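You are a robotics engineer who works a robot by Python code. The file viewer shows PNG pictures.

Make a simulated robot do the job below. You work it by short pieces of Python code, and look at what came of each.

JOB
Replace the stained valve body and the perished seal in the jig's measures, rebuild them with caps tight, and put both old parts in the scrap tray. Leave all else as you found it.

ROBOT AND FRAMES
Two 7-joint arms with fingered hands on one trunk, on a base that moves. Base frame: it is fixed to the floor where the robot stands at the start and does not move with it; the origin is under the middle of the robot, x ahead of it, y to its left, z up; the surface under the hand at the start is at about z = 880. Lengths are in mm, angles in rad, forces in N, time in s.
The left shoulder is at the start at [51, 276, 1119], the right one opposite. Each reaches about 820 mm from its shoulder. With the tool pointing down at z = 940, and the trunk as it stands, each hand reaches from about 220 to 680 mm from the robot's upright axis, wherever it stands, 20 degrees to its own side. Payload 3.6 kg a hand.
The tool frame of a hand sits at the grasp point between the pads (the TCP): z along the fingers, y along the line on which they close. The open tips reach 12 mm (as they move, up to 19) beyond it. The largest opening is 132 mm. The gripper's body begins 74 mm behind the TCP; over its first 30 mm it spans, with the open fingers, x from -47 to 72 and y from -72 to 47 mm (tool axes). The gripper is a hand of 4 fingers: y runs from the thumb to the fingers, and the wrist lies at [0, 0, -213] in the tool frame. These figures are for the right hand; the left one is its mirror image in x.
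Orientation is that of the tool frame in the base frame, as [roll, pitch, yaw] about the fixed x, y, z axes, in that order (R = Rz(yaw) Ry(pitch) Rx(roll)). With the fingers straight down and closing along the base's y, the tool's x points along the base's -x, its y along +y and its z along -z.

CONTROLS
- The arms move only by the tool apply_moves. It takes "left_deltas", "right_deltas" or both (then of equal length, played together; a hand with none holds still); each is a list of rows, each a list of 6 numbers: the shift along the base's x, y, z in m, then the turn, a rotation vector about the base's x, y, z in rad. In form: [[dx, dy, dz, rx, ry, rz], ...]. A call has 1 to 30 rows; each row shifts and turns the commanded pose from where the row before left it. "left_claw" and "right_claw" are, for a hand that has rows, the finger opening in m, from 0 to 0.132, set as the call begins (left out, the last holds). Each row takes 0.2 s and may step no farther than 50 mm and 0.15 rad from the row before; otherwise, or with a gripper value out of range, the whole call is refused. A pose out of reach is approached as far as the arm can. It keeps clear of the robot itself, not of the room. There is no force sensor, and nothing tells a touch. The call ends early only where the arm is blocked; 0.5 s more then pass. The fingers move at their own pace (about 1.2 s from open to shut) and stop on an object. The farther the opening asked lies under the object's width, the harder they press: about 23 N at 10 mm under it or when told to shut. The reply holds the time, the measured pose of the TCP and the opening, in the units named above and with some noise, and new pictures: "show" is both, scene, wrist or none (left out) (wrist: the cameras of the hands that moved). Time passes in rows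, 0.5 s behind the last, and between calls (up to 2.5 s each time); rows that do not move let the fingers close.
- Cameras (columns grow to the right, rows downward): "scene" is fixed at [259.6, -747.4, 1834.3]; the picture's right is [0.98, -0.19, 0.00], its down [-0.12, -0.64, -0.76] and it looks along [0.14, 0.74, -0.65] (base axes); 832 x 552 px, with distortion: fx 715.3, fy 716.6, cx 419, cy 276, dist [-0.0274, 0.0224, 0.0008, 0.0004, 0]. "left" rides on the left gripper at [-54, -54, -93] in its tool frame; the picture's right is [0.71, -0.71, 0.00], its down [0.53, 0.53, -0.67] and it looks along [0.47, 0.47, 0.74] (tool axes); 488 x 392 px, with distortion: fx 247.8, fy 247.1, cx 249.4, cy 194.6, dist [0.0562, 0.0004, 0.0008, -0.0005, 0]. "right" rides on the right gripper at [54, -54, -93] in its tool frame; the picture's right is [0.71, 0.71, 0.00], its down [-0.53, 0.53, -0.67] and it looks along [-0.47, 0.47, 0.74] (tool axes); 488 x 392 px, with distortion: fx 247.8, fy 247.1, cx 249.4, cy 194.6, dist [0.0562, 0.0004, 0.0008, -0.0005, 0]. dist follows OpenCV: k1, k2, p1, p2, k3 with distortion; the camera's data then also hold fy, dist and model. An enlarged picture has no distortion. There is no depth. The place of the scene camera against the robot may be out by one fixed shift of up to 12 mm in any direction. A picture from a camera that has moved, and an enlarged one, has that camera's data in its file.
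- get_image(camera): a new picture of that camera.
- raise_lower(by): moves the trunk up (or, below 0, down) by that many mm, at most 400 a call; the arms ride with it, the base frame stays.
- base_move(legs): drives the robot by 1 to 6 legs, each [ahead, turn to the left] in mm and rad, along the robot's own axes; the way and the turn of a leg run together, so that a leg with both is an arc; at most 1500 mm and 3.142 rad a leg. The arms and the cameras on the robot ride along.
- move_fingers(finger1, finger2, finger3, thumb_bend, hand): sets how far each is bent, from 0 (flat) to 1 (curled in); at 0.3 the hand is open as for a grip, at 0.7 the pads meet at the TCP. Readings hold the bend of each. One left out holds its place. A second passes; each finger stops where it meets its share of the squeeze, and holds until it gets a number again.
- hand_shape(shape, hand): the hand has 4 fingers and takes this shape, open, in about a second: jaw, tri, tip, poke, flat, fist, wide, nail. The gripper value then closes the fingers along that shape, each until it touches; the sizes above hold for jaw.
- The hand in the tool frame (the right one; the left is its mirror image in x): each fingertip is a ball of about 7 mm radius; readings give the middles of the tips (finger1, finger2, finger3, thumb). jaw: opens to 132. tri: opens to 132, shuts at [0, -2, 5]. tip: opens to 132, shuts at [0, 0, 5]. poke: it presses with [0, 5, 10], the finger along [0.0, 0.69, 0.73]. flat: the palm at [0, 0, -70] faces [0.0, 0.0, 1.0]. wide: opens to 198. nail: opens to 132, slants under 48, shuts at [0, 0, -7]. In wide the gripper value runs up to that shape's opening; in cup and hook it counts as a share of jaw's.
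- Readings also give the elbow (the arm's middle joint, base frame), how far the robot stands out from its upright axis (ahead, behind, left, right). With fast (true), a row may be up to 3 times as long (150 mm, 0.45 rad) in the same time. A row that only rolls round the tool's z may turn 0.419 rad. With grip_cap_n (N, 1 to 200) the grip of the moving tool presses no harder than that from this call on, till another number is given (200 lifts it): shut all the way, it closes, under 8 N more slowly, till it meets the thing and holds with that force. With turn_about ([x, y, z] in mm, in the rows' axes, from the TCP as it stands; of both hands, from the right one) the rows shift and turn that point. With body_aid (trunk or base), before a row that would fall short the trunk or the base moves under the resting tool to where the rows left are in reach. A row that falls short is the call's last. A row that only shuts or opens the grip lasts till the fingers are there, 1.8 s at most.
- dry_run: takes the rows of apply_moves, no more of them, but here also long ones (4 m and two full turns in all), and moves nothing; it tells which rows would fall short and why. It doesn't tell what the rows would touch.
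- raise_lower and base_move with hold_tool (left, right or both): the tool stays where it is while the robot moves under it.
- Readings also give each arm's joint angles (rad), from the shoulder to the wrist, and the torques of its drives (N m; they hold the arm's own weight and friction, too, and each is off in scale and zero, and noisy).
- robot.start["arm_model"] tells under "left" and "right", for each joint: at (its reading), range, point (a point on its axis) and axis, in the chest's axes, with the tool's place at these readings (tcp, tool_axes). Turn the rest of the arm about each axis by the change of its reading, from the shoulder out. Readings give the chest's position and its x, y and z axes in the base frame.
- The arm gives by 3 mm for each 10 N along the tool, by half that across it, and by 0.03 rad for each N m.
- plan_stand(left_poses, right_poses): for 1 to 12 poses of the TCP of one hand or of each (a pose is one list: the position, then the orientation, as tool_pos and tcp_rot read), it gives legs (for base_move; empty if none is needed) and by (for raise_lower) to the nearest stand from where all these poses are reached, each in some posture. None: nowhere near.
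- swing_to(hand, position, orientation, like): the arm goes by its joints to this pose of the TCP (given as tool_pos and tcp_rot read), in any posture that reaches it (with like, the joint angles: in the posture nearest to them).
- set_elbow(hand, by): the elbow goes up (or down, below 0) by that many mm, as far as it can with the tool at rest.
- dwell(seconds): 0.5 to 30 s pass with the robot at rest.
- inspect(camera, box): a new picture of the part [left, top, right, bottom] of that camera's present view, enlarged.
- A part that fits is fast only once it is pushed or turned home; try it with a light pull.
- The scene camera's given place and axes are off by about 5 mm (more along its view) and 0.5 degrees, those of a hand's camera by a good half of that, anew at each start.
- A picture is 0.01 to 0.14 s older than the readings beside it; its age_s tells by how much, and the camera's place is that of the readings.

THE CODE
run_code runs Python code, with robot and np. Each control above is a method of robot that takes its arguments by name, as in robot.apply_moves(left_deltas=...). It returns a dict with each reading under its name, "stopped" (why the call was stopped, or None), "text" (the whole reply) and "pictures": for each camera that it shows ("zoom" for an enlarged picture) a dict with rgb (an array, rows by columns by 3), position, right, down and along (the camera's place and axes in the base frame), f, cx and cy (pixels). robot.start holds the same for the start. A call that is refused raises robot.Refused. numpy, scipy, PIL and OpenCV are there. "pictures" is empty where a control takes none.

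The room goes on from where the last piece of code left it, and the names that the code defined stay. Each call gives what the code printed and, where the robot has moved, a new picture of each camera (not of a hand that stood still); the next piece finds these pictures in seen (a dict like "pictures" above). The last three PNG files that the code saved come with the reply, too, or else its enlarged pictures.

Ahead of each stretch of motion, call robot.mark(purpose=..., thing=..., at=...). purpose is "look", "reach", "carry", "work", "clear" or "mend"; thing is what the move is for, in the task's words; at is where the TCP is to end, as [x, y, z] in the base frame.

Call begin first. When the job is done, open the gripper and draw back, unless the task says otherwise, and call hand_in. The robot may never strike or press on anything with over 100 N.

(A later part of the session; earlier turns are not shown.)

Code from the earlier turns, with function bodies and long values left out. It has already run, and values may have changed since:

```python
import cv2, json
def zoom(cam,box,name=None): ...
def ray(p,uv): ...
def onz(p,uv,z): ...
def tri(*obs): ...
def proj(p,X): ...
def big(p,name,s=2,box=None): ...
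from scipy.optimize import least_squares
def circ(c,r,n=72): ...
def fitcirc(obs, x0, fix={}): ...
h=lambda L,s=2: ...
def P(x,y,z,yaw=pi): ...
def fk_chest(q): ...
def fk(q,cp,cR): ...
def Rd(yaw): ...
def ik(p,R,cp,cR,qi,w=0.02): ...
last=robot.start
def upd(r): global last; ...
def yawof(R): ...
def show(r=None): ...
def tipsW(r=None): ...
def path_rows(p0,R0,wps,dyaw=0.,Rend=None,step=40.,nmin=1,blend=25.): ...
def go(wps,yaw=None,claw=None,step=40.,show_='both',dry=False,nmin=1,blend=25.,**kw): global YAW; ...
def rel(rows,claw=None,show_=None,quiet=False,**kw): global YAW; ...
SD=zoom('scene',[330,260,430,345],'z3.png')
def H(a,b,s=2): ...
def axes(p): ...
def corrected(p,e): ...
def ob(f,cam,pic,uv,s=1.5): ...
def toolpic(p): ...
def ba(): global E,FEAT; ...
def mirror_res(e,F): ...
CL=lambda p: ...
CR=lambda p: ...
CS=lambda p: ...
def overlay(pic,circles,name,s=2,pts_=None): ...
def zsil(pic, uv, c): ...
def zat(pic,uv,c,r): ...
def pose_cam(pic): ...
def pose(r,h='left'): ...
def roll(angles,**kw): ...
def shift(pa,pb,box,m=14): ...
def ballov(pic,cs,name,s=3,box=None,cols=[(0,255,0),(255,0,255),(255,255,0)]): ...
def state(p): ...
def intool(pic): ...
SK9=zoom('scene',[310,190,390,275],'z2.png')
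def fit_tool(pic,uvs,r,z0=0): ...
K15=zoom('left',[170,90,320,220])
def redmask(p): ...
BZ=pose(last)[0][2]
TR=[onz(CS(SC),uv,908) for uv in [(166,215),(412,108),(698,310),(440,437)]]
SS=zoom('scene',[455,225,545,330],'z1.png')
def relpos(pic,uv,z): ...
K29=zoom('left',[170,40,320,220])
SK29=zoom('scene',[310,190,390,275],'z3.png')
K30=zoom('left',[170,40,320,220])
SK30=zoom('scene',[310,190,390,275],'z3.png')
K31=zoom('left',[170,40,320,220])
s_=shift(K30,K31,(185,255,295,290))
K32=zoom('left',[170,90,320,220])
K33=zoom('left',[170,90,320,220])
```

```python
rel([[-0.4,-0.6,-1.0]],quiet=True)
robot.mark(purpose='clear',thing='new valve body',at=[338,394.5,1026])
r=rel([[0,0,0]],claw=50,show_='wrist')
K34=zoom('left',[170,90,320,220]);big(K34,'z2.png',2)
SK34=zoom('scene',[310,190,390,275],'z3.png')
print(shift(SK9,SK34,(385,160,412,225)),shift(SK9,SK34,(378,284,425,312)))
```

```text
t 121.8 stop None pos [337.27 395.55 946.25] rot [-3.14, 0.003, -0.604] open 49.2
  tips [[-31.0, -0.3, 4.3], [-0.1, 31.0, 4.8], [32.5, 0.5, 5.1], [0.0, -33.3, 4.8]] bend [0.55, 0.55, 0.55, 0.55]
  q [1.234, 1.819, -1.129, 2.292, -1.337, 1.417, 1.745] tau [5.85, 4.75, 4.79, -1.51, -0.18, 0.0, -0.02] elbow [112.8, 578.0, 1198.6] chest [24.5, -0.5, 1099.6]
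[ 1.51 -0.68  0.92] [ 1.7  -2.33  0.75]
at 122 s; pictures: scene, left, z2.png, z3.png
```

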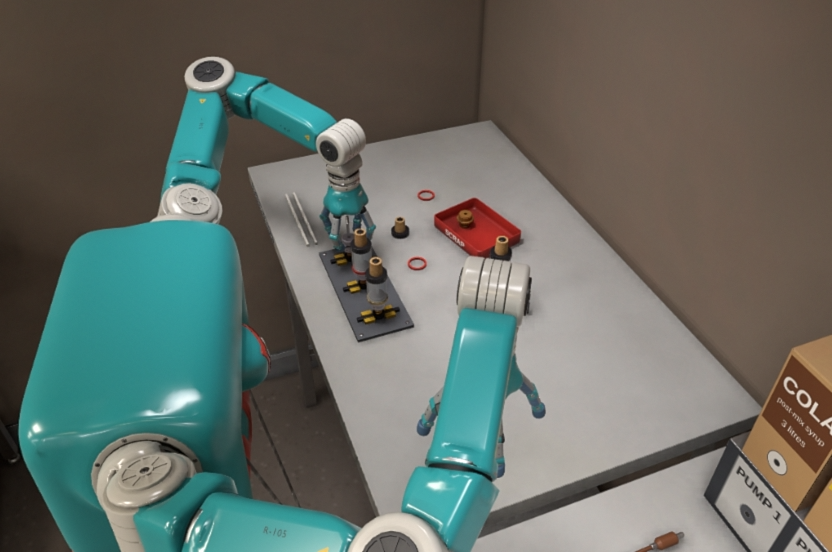

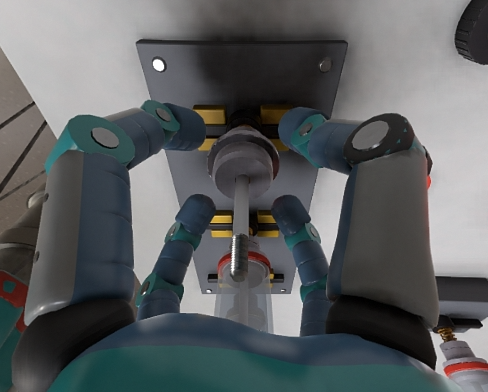

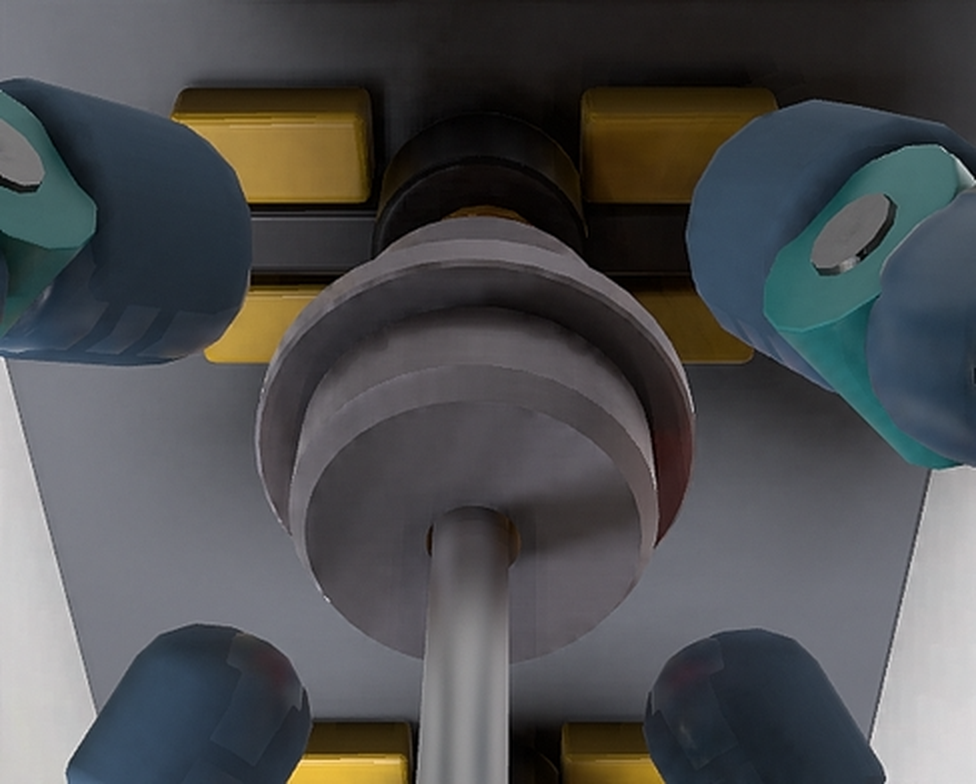

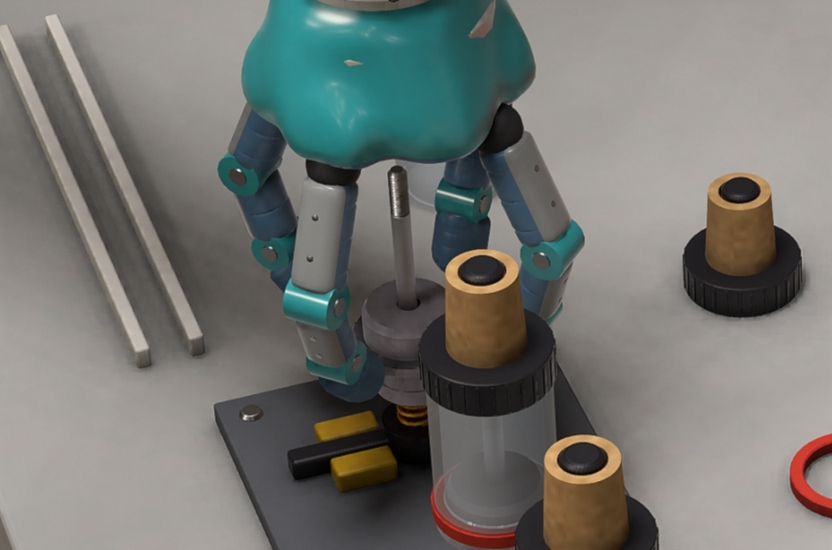

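```python
robot.mark(purpose='reach',thing='good seal of the rebuilt measure',at=[471.5,360.5,893])
r=go([(338,394.5,1026),(425,385,1022),(471.5,360.5,960),(471.5,360.5,901)],step=32,blend=16,claw=48)
K35=zoom('left',[170,90,320,220]);big(K35,'z2.png',2)
def ringfit(pic,z=None,tool=False,z0=None,th=4.7,ro=19.2,ri=15.0,mask=None,dbg=None):
    """fit a level ring to the outline of the red region; returns centre of the top face"""
    m=redmask(pic) if mask is None else mask
    m=cv2.morphologyEx(m,cv2.MORPH_OPEN,np.ones((3,3),np.uint8))
    n,lab,st,_=cv2.connectedComponentsWithStats(m);k=1+np.argmax(st[1:,4]);m=(lab==k).astype(np.uint8)
    cs,hi=cv2.findContours(m,cv2.RETR_CCOMP,cv2.CHAIN_APPROX_NONE)
    outer=max(cs,key=cv2.contourArea)[:,0].astype(float)[::4]
    q=intool(pic) if tool else CL(pic);sg=1 if tool else -1
    rays=np.array([ray(q,u)[1] for u in outer]);o=np.array(q['position'])
    def res(x):
        zz=x[2] if z is None else z
        d=[np.hypot(*((o+rays*((zz+sg*t-o[2])/rays[:,2])[:,None])[:,:2]-x[:2]).T) for t in (0,th/2,th)]
        return np.min(d,0)-(ro if z is None else x[2])
    zi=z if z is not None else z0
    c0=onz(q,outer.mean(0),zi)
    s=least_squares(res,[c0[0],c0[1],zi if z is None else ro],loss='soft_l1',f_scale=0.15)
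    return s.x,round(float(np.median(abs(s.fun))),2)
print(ringfit(K15,z0=885),ringfit(K15,z=886),ringfit(K15,tool=True,z0=8))
print(ringfit(K35,z0=885),ringfit(K35,z=886),ringfit(K35,tool=True,z0=15),pose_cam(K35)[0])
```

```text
t 124.4 stop None pos [472.99 359.8  900.62] rot [-3.14, -0.002, -0.606] open 48.2
  tips [[-31.0, -0.3, 4.3], [0.2, 29.3, 5.1], [31.6, 0.4, 4.3], [-0.2, -31.1, 4.7]] bend [0.55, 0.56, 0.55, 0.56]
  q [1.262, 1.344, -1.178, 1.817, -1.504, 1.485, 1.717] tau [10.76, 5.45, 5.76, -0.82, -0.15, 0.01, -0.01] elbow [243.4, 536.9, 1138.7] chest [24.6, -0.4, 1099.9]
(array([472.15, 359.95, 885.59]), 0.06) (array([472.11, 360.25,  19.12]), 0.06) (array([ 0.29, -0.18,  8.6 ]), 0.06)
(array([471.39, 360.55, 883.34]), 0.06) (array([471.19, 362.28,  18.71]), 0.06) (array([-1.71,  0.38, 16.65]), 0.06) [472.98 359.89 899.95]
at 124 s; pictures: scene, left, z2.png
```

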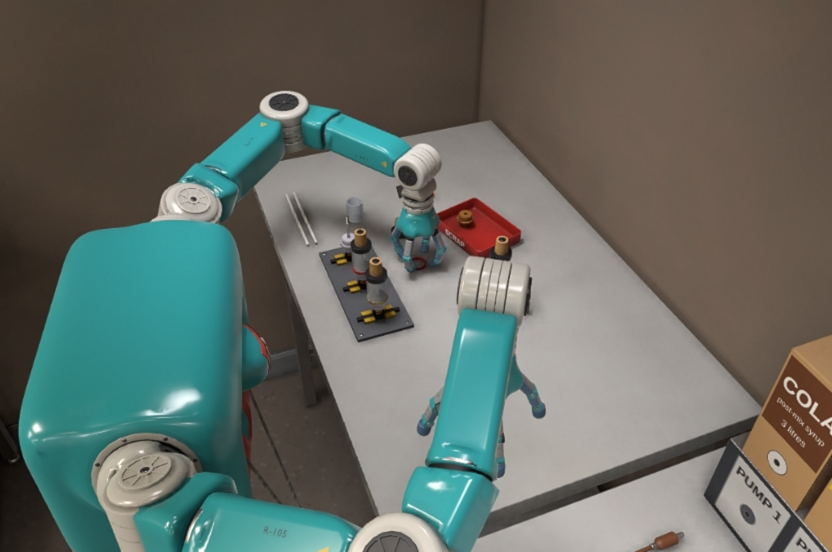

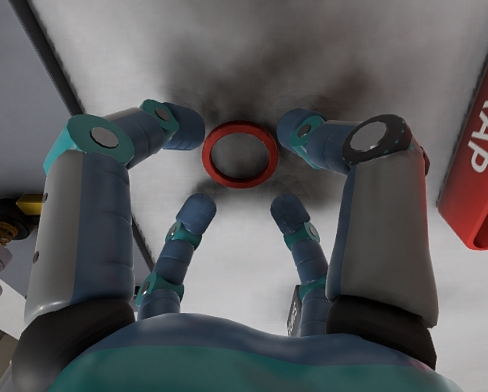

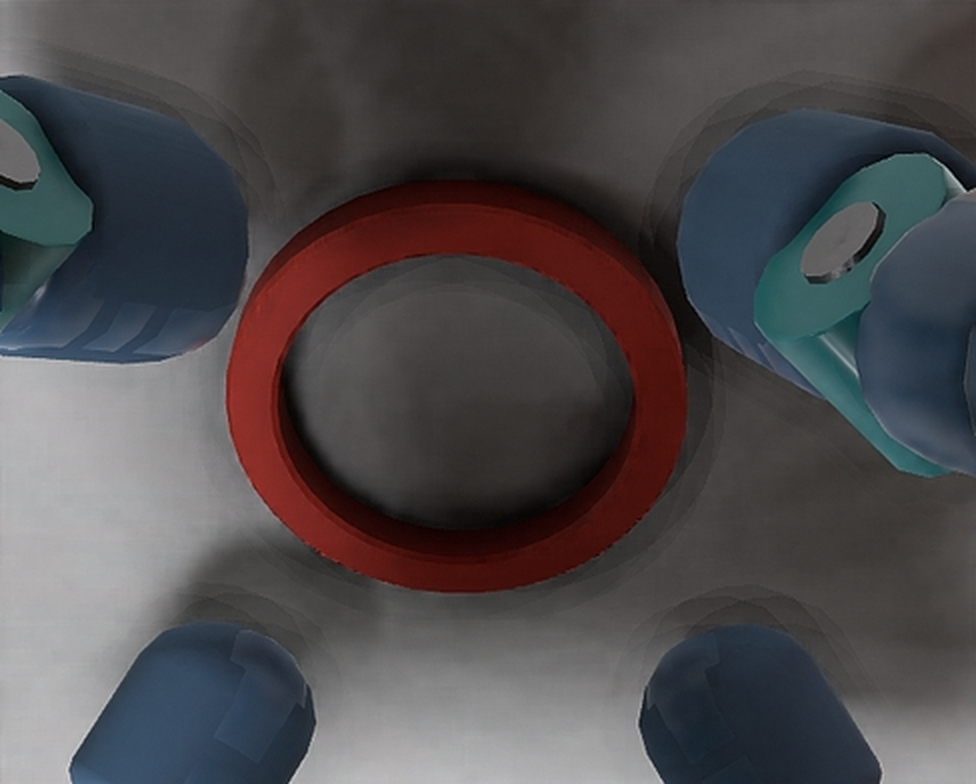

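```python
r=rel([[-1.3,0.5,-5.5],[0,0,-3.3]],show_='wrist')
K36=zoom('left',[170,90,320,220]);print(ringfit(K36,tool=True,z0=8),pose_cam(K36)[0])
robot.mark(purpose='carry',thing='good seal of the rebuilt measure',at=[338,394.5,947])
r=rel([[0,0,0],[0,0,0]],claw=33,grip_cap_n=5,show_='wrist')
K37=zoom('left',[170,90,320,220]);big(K37,'z1.png',2)
r=rel([[0,0,4],[0,0,8]],show_='wrist')
K38=zoom('left',[170,90,320,220]);big(K38,'z2.png',2)
SK38=zoom('scene',[370,210,460,290],'z3.png')
```

```text
t 125.1 stop None pos [472.1  359.5  894.08] rot [-3.14, -0.002, -0.606] open 48.2
  tips [[-31.0, -0.3, 4.3], [0.2, 29.3, 5.1], [31.6, 0.4, 4.3], [-0.2, -31.1, 4.7]] bend [0.55, 0.56, 0.55, 0.56]
  q [1.246, 1.342, -1.183, 1.82, -1.517, 1.47, 1.719] tau [10.66, 5.62, 5.53, -1.07, -0.13, 0.11, -0.01] elbow [242.0, 536.0, 1133.7] chest [24.6, -0.5, 1099.9]
(array([-0.65, -0.11,  8.84]), 0.07) [472.21 359.39 894.06]
t 126.4 stop None pos [472.49 360.59 894.51] rot [-3.14, -0.004, -0.606] open 33.0
  tips [[-21.5, -0.3, 4.1], [0.3, 21.4, 3.8], [20.7, 0.6, 4.4], [0.0, -18.9, 2.6]] bend [0.61, 0.62, 0.63, 0.61]
  q [1.25, 1.342, -1.182, 1.82, -1.515, 1.471, 1.721] tau [9.01, 5.3, 4.79, -0.76, -0.29, 0.03, 0.03] elbow [240.7, 534.7, 1133.6] chest [24.2, -0.7, 1100.0]
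t 127.2 stop None pos [471.94 360.18 904.61] rot [-3.14, -0.002, -0.606] open 33.1
  tips [[-22.7, 0.3, 6.0], [-0.2, 21.7, 4.7], [22.4, 0.3, 4.8], [0.3, -23.1, 4.8]] bend [0.6, 0.61, 0.61, 0.6]
  q [1.265, 1.351, -1.171, 1.822, -1.499, 1.494, 1.717] tau [10.65, 5.21, 5.54, -1.48, -0.09, 0.06, 0.01] elbow [239.1, 535.6, 1138.2] chest [24.5, -0.5, 1099.9]
at 127 s; pictures: scene, left, z1.png, z2.png, z3.png
```

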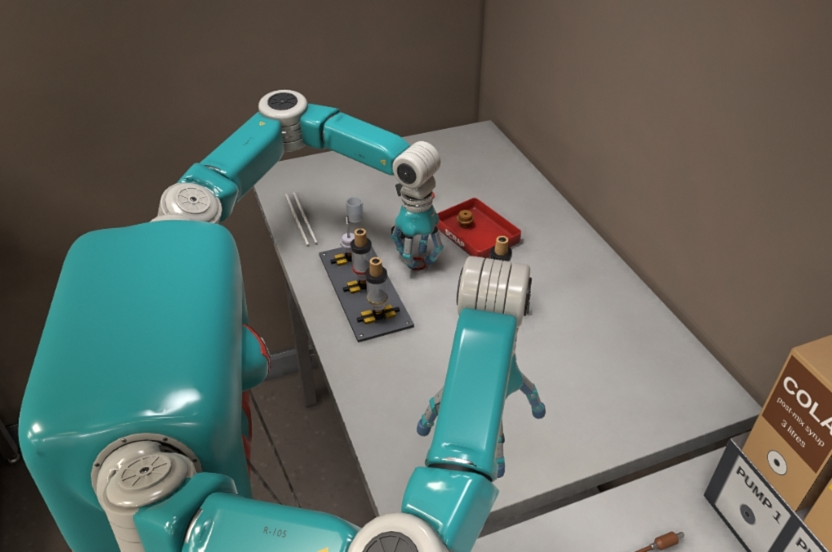

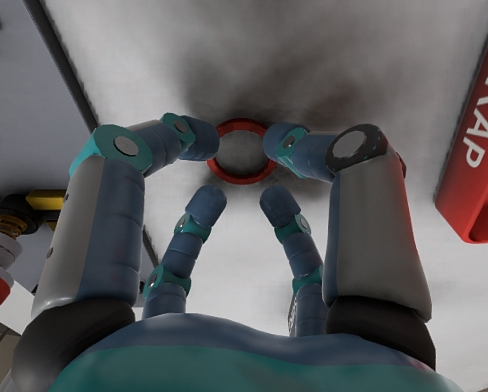

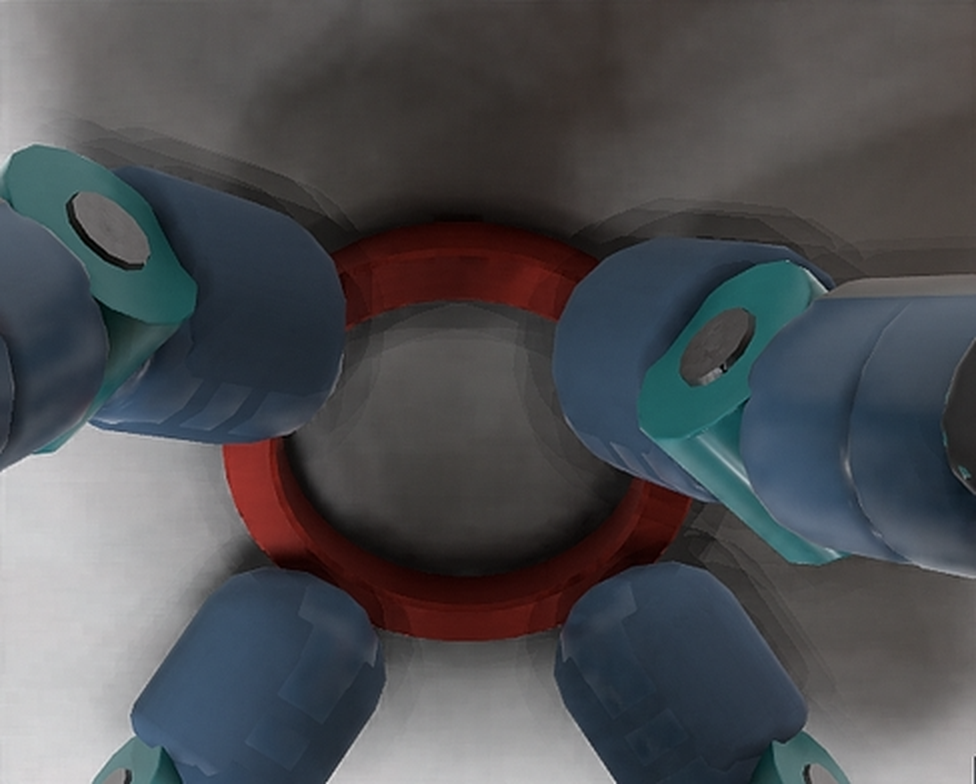

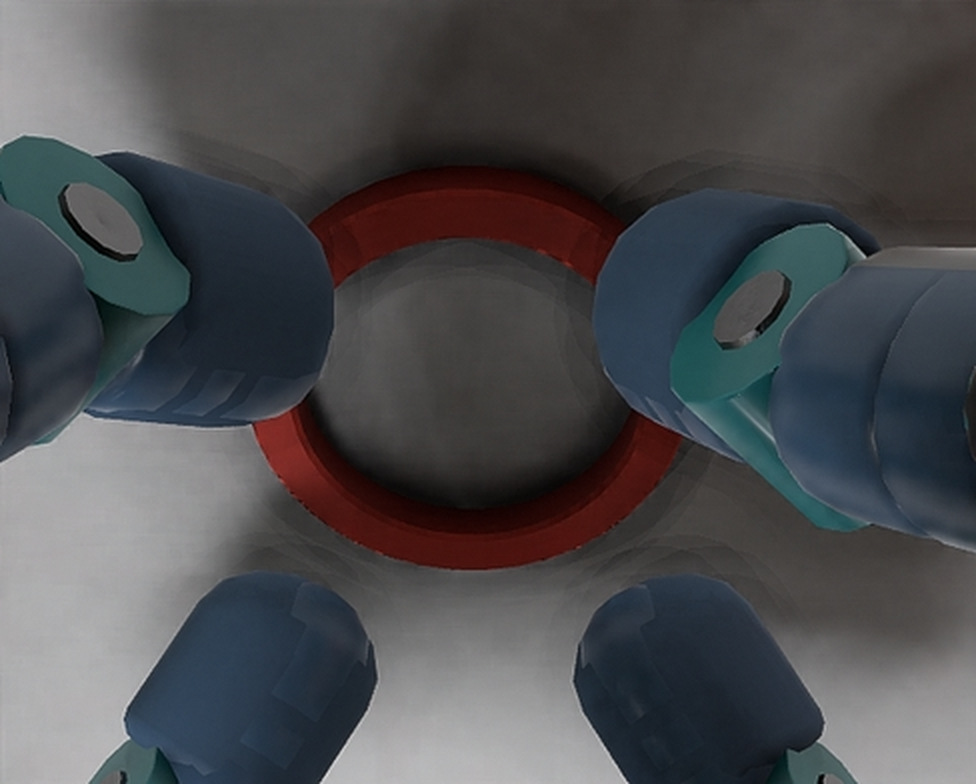

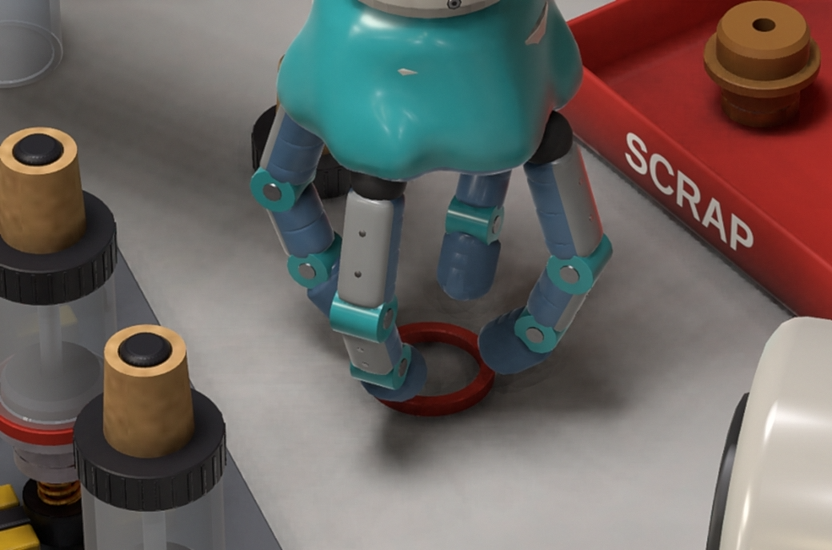

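```python
robot.mark(purpose='mend',thing='good seal of the rebuilt measure',at=[471.5,360.3,893])
r=upd(robot.hand_shape(shape='nail',hand='left'));show()
r=rel([[0,0,0]],claw=48,show_='wrist')
K39=zoom('left',[150,60,340,230]);big(K39,'z1.png',2)
SK39=zoom('scene',[350,195,480,300],'z3.png')
print(ringfit(K39,tool=True,z0=18),ringfit(K39,z=885))
```

```text
t 128.1 stop None pos [472.3 360.2 903.5] rot [-3.14, -0.002, -0.606] open 126.5
  tips [[-90.5, 0.2, -3.0], [0.1, 68.6, 7.5], [88.8, 0.8, -2.6], [0.5, -69.9, 6.3]] bend [0.14, 0.32, 0.14, 0.32]
  q [1.265, 1.351, -1.171, 1.822, -1.499, 1.494, 1.717] tau [10.27, 4.58, 5.79, -0.58, -0.16, 0.05, -0.01] elbow [240.2, 534.6, 1139.2] chest [24.6, -0.5, 1099.9]
t 130.4 stop None pos [471.67 360.01 904.44] rot [-3.14, -0.002, -0.606] open 48.2
  tips [[-95.2, -0.6, -8.4], [0.4, 29.2, -7.2], [94.0, -0.9, -6.9], [0.1, -31.2, -5.9]] bend [0.07, 0.6, 0.07, 0.48]
  q [1.265, 1.351, -1.171, 1.822, -1.499, 1.494, 1.717] tau [10.34, 4.89, 5.88, -1.07, -0.19, 0.02, 0.05] elbow [240.2, 534.6, 1139.2] chest [24.6, -0.5, 1099.9]
(array([-0.46,  0.58, 20.96]), 0.09) (array([470.36, 359.97,  19.1 ]), 0.09)
at 130 s; pictures: scene, left, z1.png, z3.png
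```

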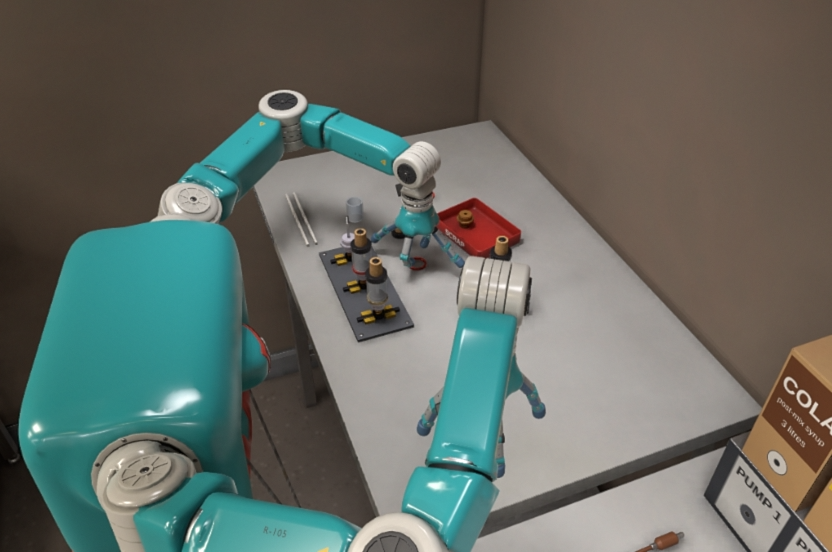

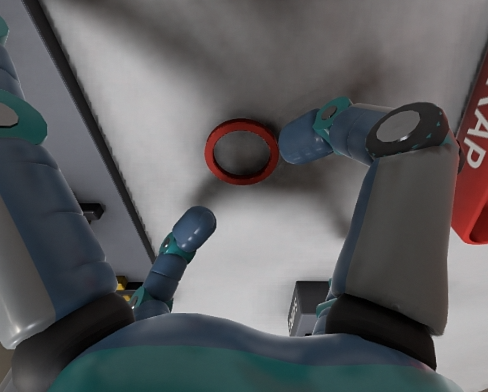

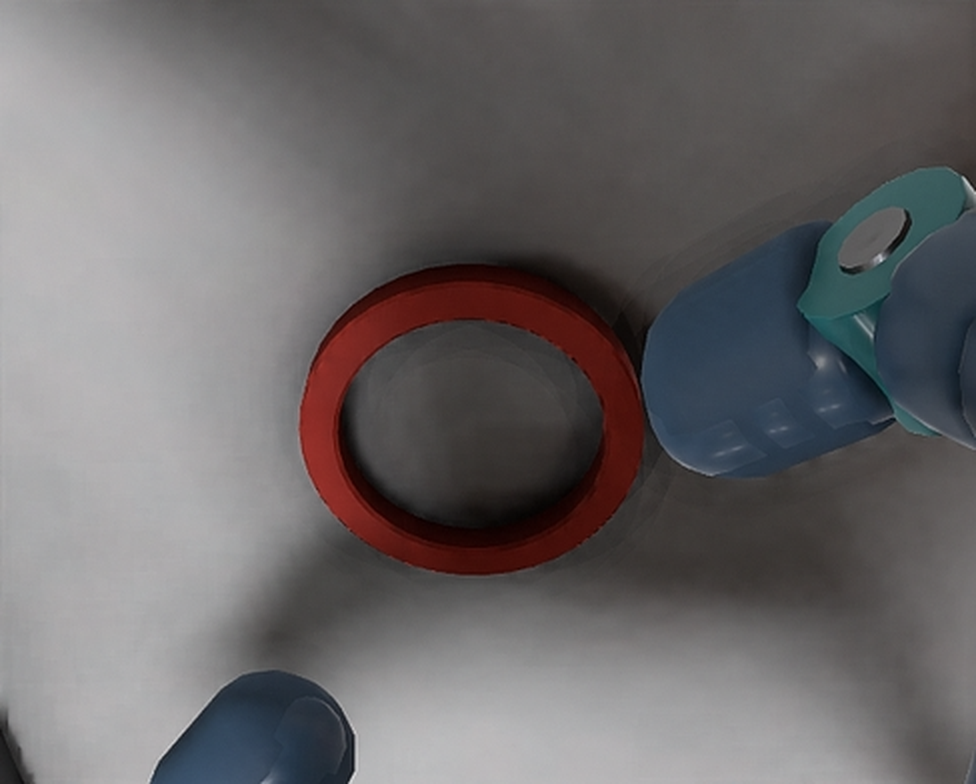

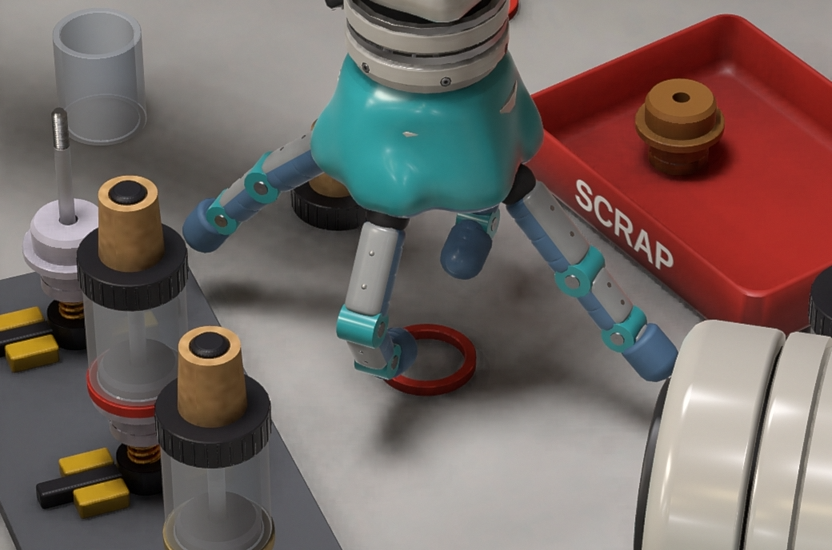

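```python
SBASE=[onz(CS(SS),uv,905)[:2] for uv in [(229,337),(320,478),(572,405),(478,273)]];print(SBASE,onz(CS(SS),(320,532),880))
PLATE=[FEAT['cFL'][:2],FEAT['cFR'][:2],onz(CS(SD),(638,417),887)[:2],onz(CS(SD),(274,516),887)[:2]];print(PLATE)
TRAY=[t[:2] for t in TR]
def dpoly(P,poly): return -cv2.pointPolygonTest(np.array(poly,np.float32),(float(P[0]),float(P[1])),True)
c=np.array([470.7,360.0])
for az in range(110,146,5):
    u=np.array([np.cos(np.radians(az)),np.sin(np.radians(az))])
    print(az,[ (round(dpoly(c+s*95*u,PLATE)-9),round(dpoly(c+s*95*u,SBASE)-9),round(dpoly(c+s*95*u,TRAY)-9),round(np.linalg.norm(c+s*95*u-[456,470.5])-28.5)) for s in (1,-1)])
```

```text
[array([541.39, 242.67]), array([555.74, 164.8 ]), array([654.02, 184.53]), array([641.05, 260.26])] [556.71 162.77 880.  ]
[array([275.96, 427.85]), array([382.03, 447.71]), array([432.74, 184.51]), array([325.52, 164.74])]
110 [(46, 222, 91, -1), (76, 38, 110, 177)]
115 [(38, 223, 99, 7), (85, 35, 103, 176)]
120 [(30, 223, 107, 15), (93, 33, 94, 174)]
125 [(23, 223, 115, 23), (100, 34, 86, 172)]
130 [(15, 222, 123, 31), (108, 37, 78, 170)]
135 [(8, 221, 131, 40), (115, 41, 70, 167)]
140 [(2, 220, 139, 48), (121, 46, 61, 164)]
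145 [(-5, 218, 146, 56), (128, 52, 53, 161)]
at 130 s; pictures: none, as the robot has not moved
```

```python
r=rel([[-0.4,0,-5,-0.1],[-0.4,0,-9,-0.12],[-0.2,0,-5.5,-0.08]],show_='wrist')
K40=zoom('left',[150,90,340,260]);big(K40,'z1.png',2)
SK40=zoom('scene',[370,210,460,290],'z3.png')
print(ringfit(K40,tool=True,z0=2),ringfit(K40,z=885),pose_cam(K40)[0])
```

```text
t 131.5 stop None pos [469.94 360.06 886.19] rot [3.141, -0.001, -0.904] open 48.4
  tips [[-97.1, 0.1, -11.0], [-0.5, 30.8, -7.0], [91.4, -0.1, -5.5], [-0.6, -31.7, -6.8]] bend [0.05, 0.59, 0.09, 0.48]
  q [1.23, 1.337, -1.197, 1.822, -1.529, 1.449, 1.424] tau [9.93, 4.7, 5.22, -1.25, -0.2, -0.06, 0.0] elbow [242.5, 537.0, 1134.6] chest [23.9, -0.9, 1103.3]
(array([ 0.34, -0.24,  2.08]), 0.09) (array([470.4 , 359.8 ,  18.98]), 0.08) [469.87 359.11 885.99]
at 132 s; pictures: scene, left, z1.png, z3.png
```

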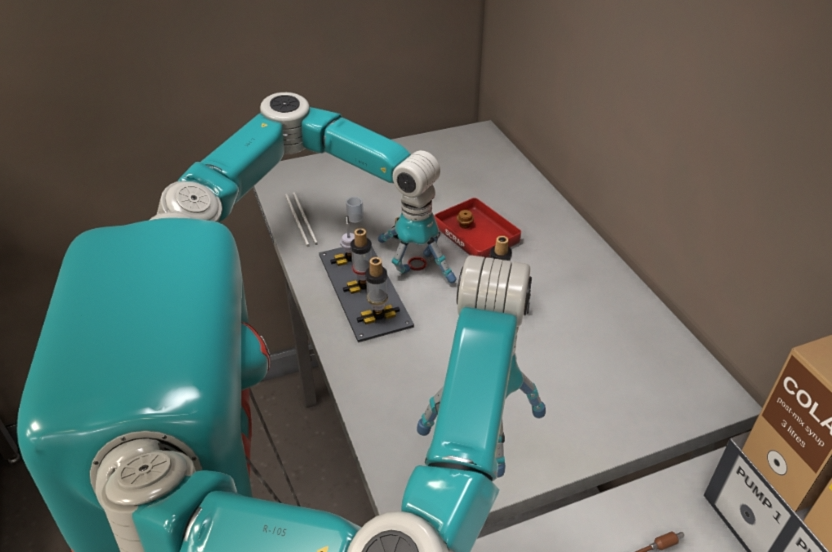

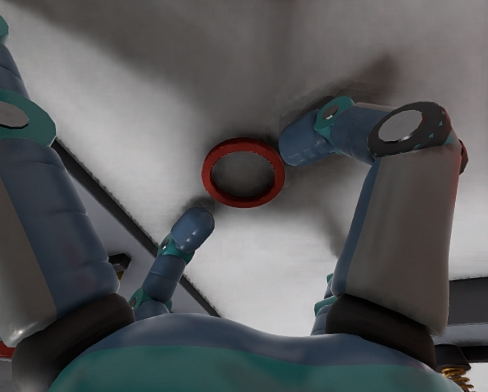

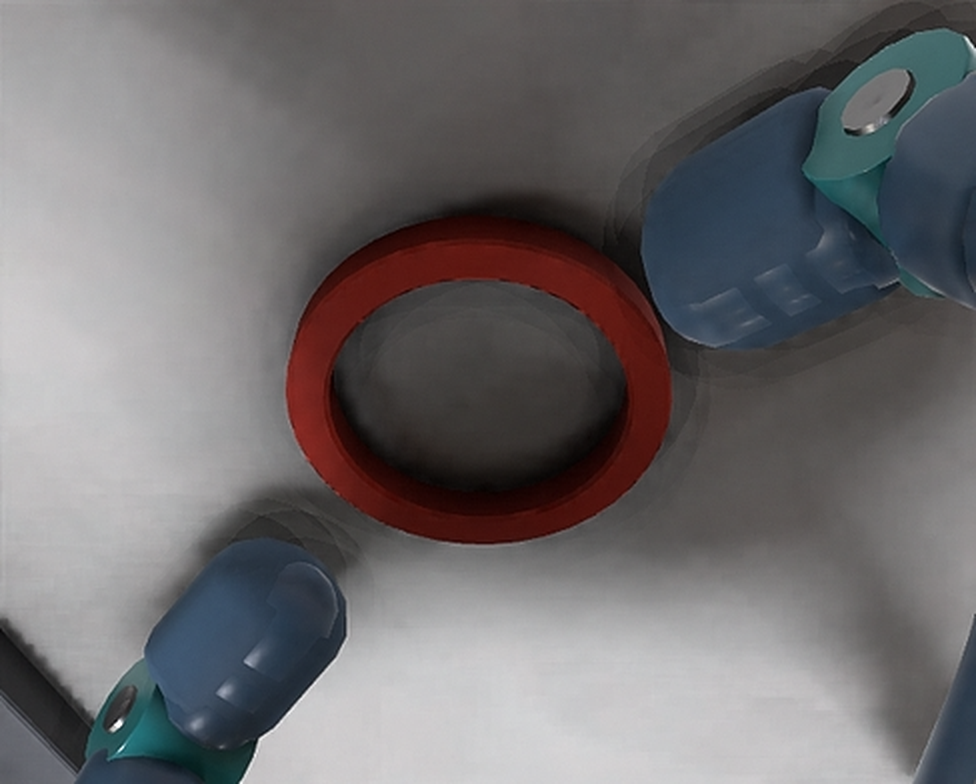

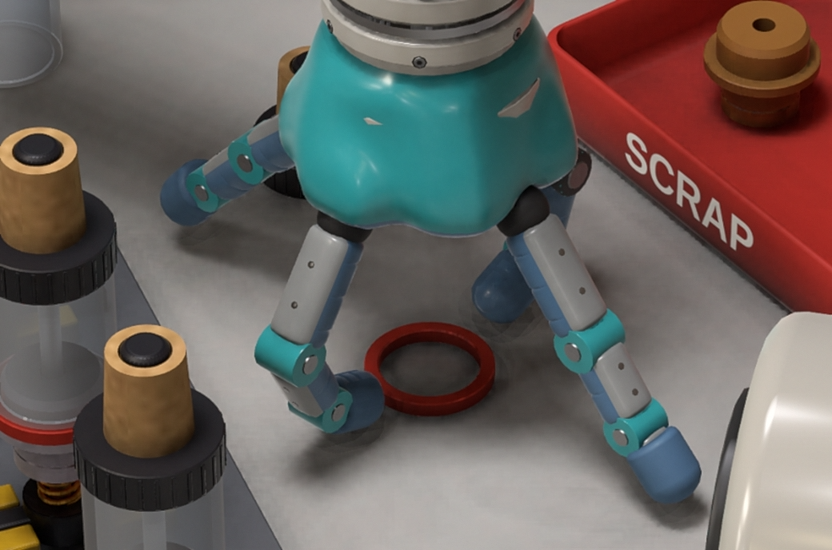

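```python
r=rel([[0.2,0,-4],[0,0,-2.5]],show_='wrist')
K41=zoom('left',[150,90,340,260]);print(ringfit(K41,tool=True,z0=-3),pose_cam(K41)[0])
r=rel([[0,0,0]],claw=0,grip_cap_n=5,show_='wrist')
K42=zoom('left',[150,90,340,260]);big(K42,'z1.png',2)
robot.mark(purpose='carry',thing='good seal of the rebuilt measure',at=[338,394.5,937])
r=rel([[0,0,8],[0,0,8]],show_='wrist')
K43=zoom('left',[150,90,340,260]);big(K43,'z2.png',2)
SK43=zoom('scene',[370,210,460,290],'z3.png')
```

```text
t 132.4 stop None pos [469.98 359.76 879.47] rot [3.141, -0.001, -0.904] open 48.9
  tips [[-97.1, 0.1, -11.0], [-0.5, 30.8, -7.0], [95.4, 0.6, -8.0], [-0.6, -31.7, -6.8]] bend [0.05, 0.59, 0.06, 0.47]
  q [1.22, 1.333, -1.199, 1.82, -1.539, 1.436, 1.422] tau [10.17, 4.86, 4.62, -1.1, -0.17, 0.13, 0.08] elbow [239.6, 536.4, 1128.7] chest [24.0, -1.0, 1103.0]
(array([ 0.55, -0.  , -4.02]), 0.09) [470.26 360.21 880.04]
t 133.1 stop None pos [469.86 359.74 879.09] rot [3.141, -0.001, -0.904] open 36.7
  tips [[-97.1, 0.1, -11.0], [-0.1, 24.1, -6.9], [92.6, -0.8, -6.8], [-0.5, -24.5, -6.8]] bend [0.05, 0.64, 0.08, 0.53]
  q [1.22, 1.332, -1.201, 1.82, -1.539, 1.436, 1.422] tau [9.63, 5.08, 5.43, -0.46, -0.03, 0.12, -0.05] elbow [244.0, 537.4, 1128.5] chest [24.0, -0.9, 1102.9]
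t 134.0 stop None pos [470.38 358.68 895.72] rot [3.139, 0.001, -0.901] open 26.4
  tips [[-90.5, -0.2, -4.2], [-0.9, 16.2, -8.3], [88.6, 0.2, -3.8], [0.4, -18.8, -8.5]] bend [0.12, 0.7, 0.14, 0.55]
  q [1.243, 1.342, -1.185, 1.824, -1.515, 1.468, 1.424] tau [10.84, 5.11, 5.85, -1.26, -0.16, 0.02, -0.08] elbow [239.3, 538.4, 1134.9] chest [24.1, -0.9, 1102.9]
at 135 s; pictures: scene, left, z1.png, z2.png, z3.png
```

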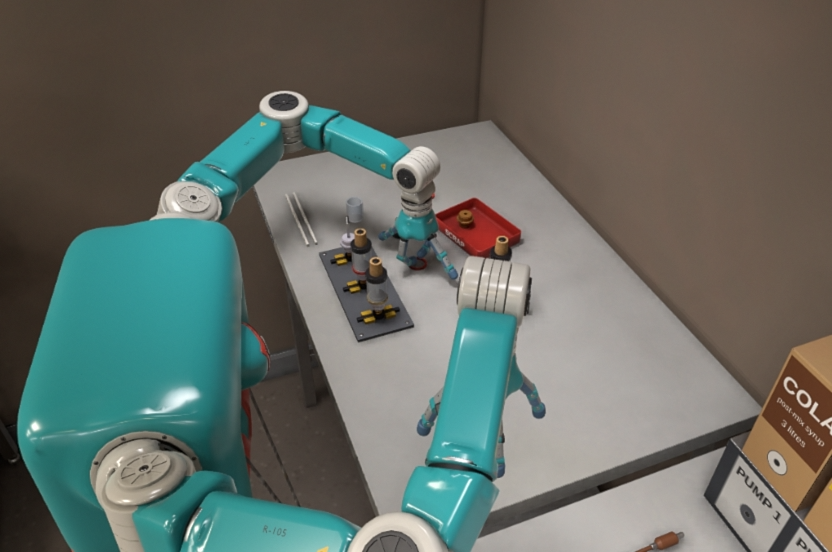

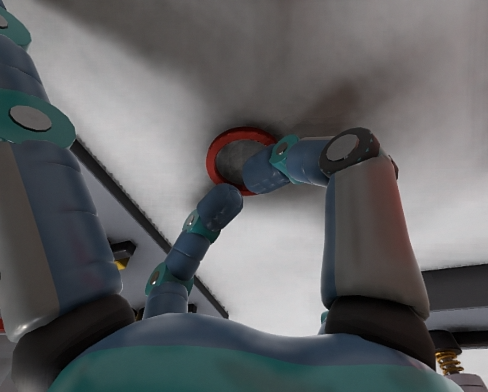

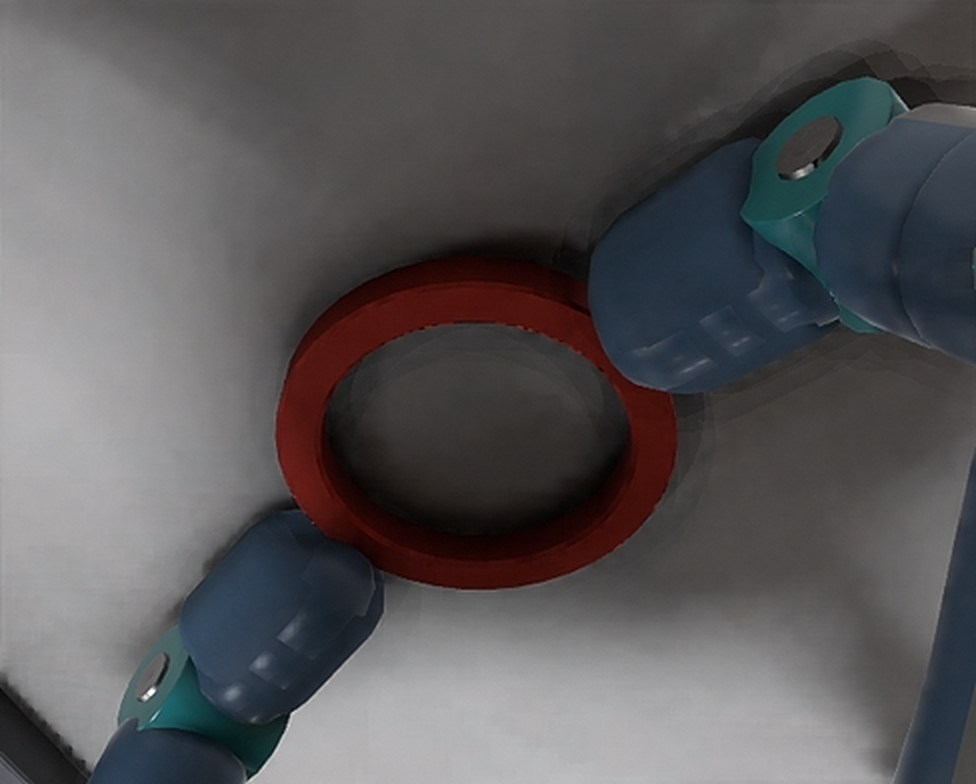

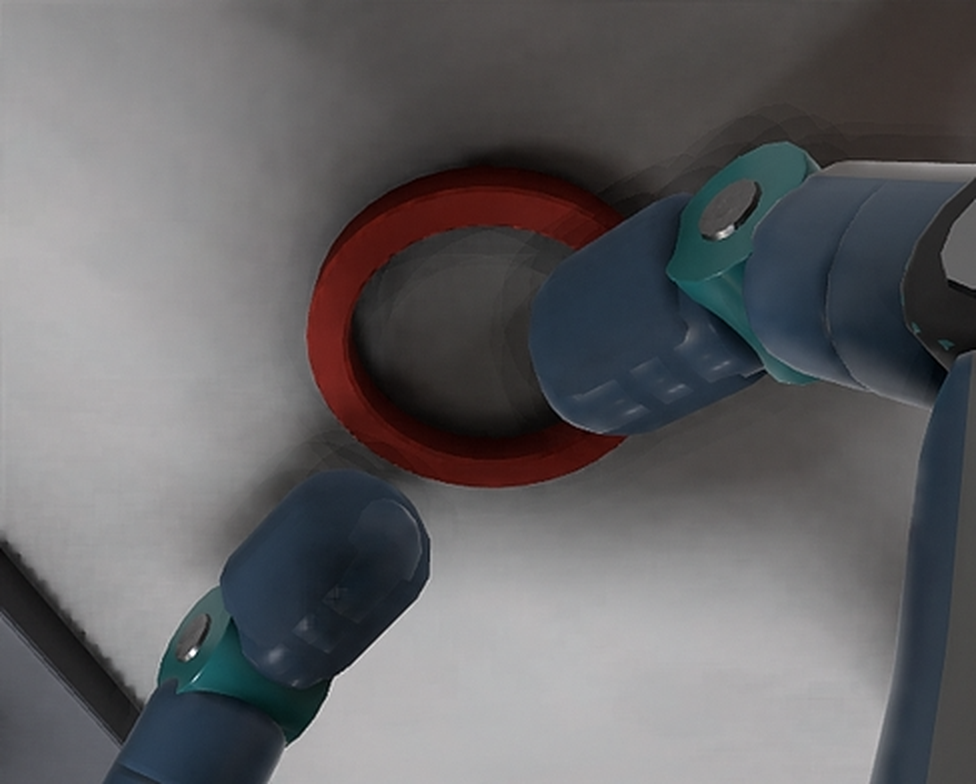

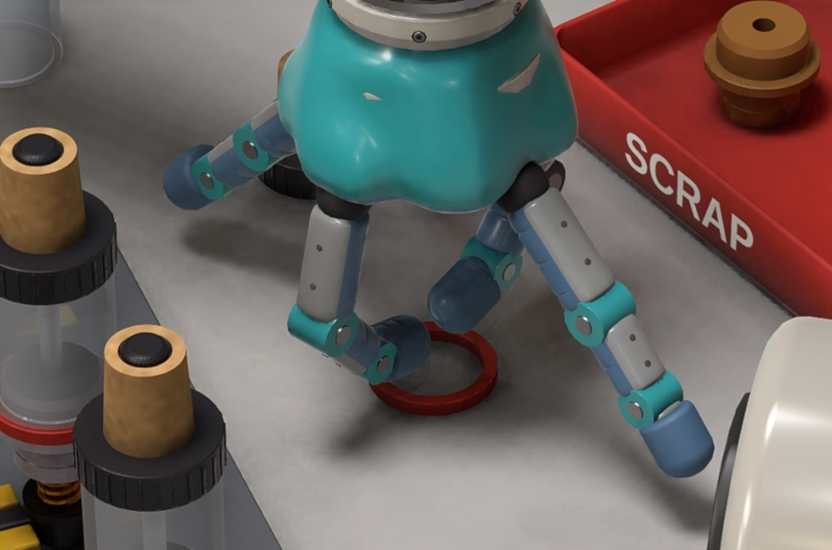

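```python
robot.mark(purpose='mend',thing='good seal of the rebuilt measure',at=[471,360,879])
r=rel([[0,0,0]],claw=48,show_='wrist')
K44=zoom('left',[150,90,340,260]);a=ringfit(K44,tool=True,z0=12);print(a,ringfit(K44,z=884.2))
p,R=pose(last)
b=ringfit(K44,z=884.2)[0];pc=pose_cam(K44)[0]
d=b[:2]-pc[:2];print(d)
r=rel([[d[0],d[1],-8],[0,0,-6],[0,0,-3]],show_='wrist')
K45=zoom('left',[150,90,340,260]);print(ringfit(K45,tool=True,z0=-4),pose_cam(K45)[0])
SK45=zoom('scene',[380,225,455,290],'z1.png')
r=rel([[0,0,0]]*4,claw=0,grip_cap_n=5,show_='wrist')
K46=zoom('left',[150,90,340,260]);big(K46,'z2.png',2)
SK46=zoom('scene',[380,225,455,290],'z3.png')
```

```text
t 135.7 stop None pos [470.48 358.64 895.62] rot [3.14, 0.0, -0.905] open 49.0
  tips [[-94.7, -0.3, -8.0], [-0.3, 30.9, -7.3], [95.9, -0.3, -8.6], [-0.2, -31.5, -6.5]] bend [0.06, 0.59, 0.05, 0.48]
  q [1.243, 1.342, -1.185, 1.824, -1.517, 1.468, 1.422] tau [10.38, 5.11, 5.54, -0.91, -0.16, -0.01, 0.0] elbow [240.8, 536.9, 1139.0] chest [24.1, -0.9, 1102.9]
(array([ 0.49, -1.35, 10.97]), 0.1) (array([470.62, 359.  ,  19.21]), 0.09)
[1.35 0.43]
t 136.6 stop None pos [472.07 361.25 880.35] rot [-3.141, -0.002, -0.905] open 48.6
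  tips [[-94.7, -0.3, -8.0], [-0.3, 30.9, -7.3], [95.9, -0.3, -8.6], [-0.5, -31.3, -7.2]] bend [0.06, 0.59, 0.05, 0.47]
  q [1.216, 1.328, -1.196, 1.812, -1.541, 1.438, 1.419] tau [8.69, 4.6, 4.36, -0.77, -0.22, -0.06, -0.04] elbow [241.1, 535.4, 1130.6] chest [23.6, -1.1, 1103.0]
(array([ 0.05,  0.75, -4.22]), 0.08) [471.55 361.09 881.1 ]
t 137.9 stop None pos [471.48 361.22 880.43] rot [3.14, -0.002, -0.904] open 35.1
  tips [[-93.0, 0.0, -5.4], [0.0, 22.8, -8.3], [91.2, 0.2, -5.4], [-0.4, -24.1, -8.1]] bend [0.09, 0.65, 0.1, 0.53]
  q [1.216, 1.326, -1.196, 1.812, -1.543, 1.44, 1.419] tau [9.82, 4.55, 4.9, -0.74, -0.23, 0.1, -0.04] elbow [241.1, 535.4, 1130.6] chest [23.7, -1.1, 1103.0]
at 138 s; pictures: scene, left, z1.png, z2.png, z3.png
```

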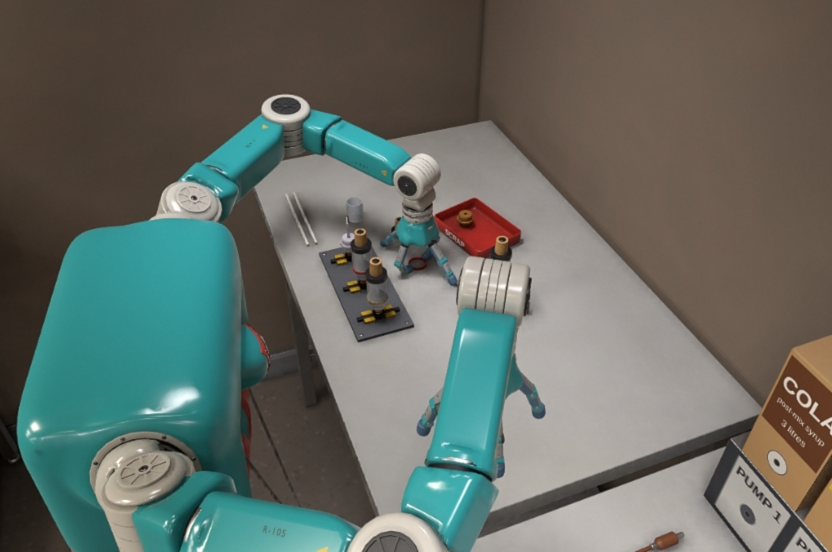

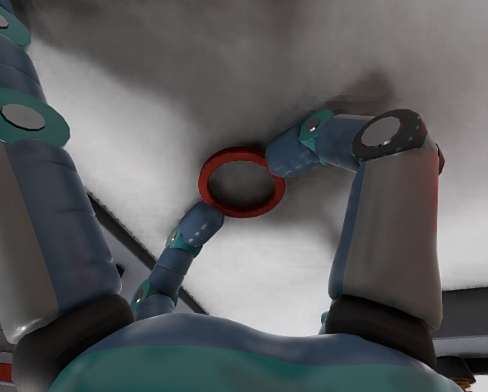

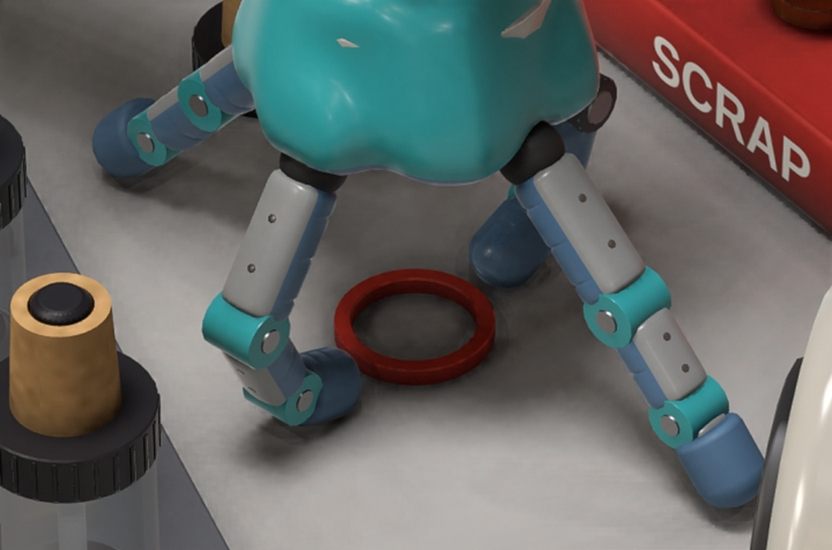

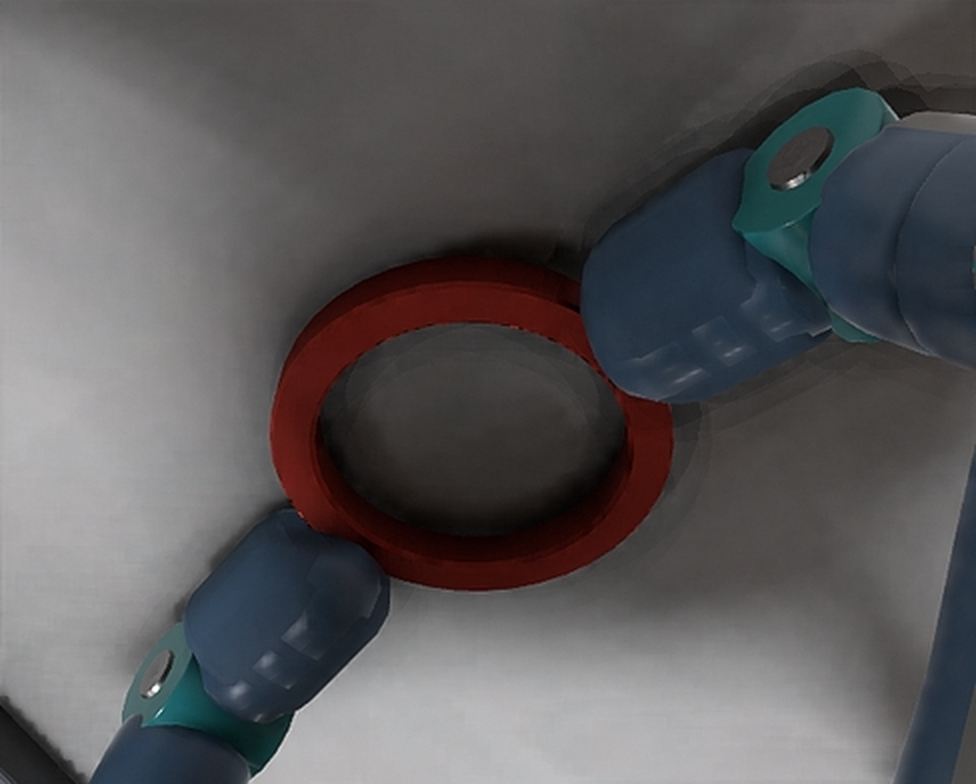

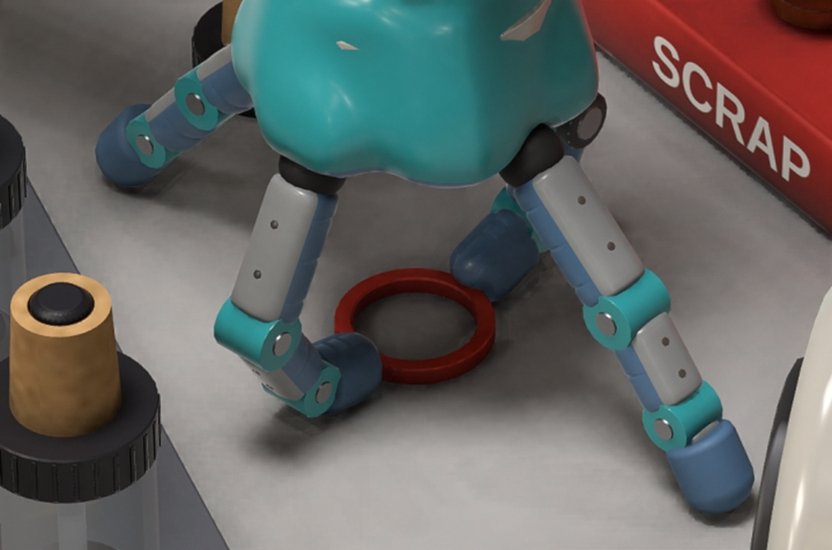

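```python
Ka=zoom('left',[165,185,246,250]);big(Ka,'z1.png',2)
Kb=zoom('left',[245,110,326,185]);big(Kb,'z2.png',2)
big(SK46,'z3.png',3,(230,190,570,440))
print(shift(K45,K46,(130,140,200,260)),shift(SK45,SK46,(385,345,490,395)))
```

```text
[0.96 0.56 0.92] [-0.49 -0.29  0.98]
at 138 s; pictures: z1.png, z2.png, z3.png
```

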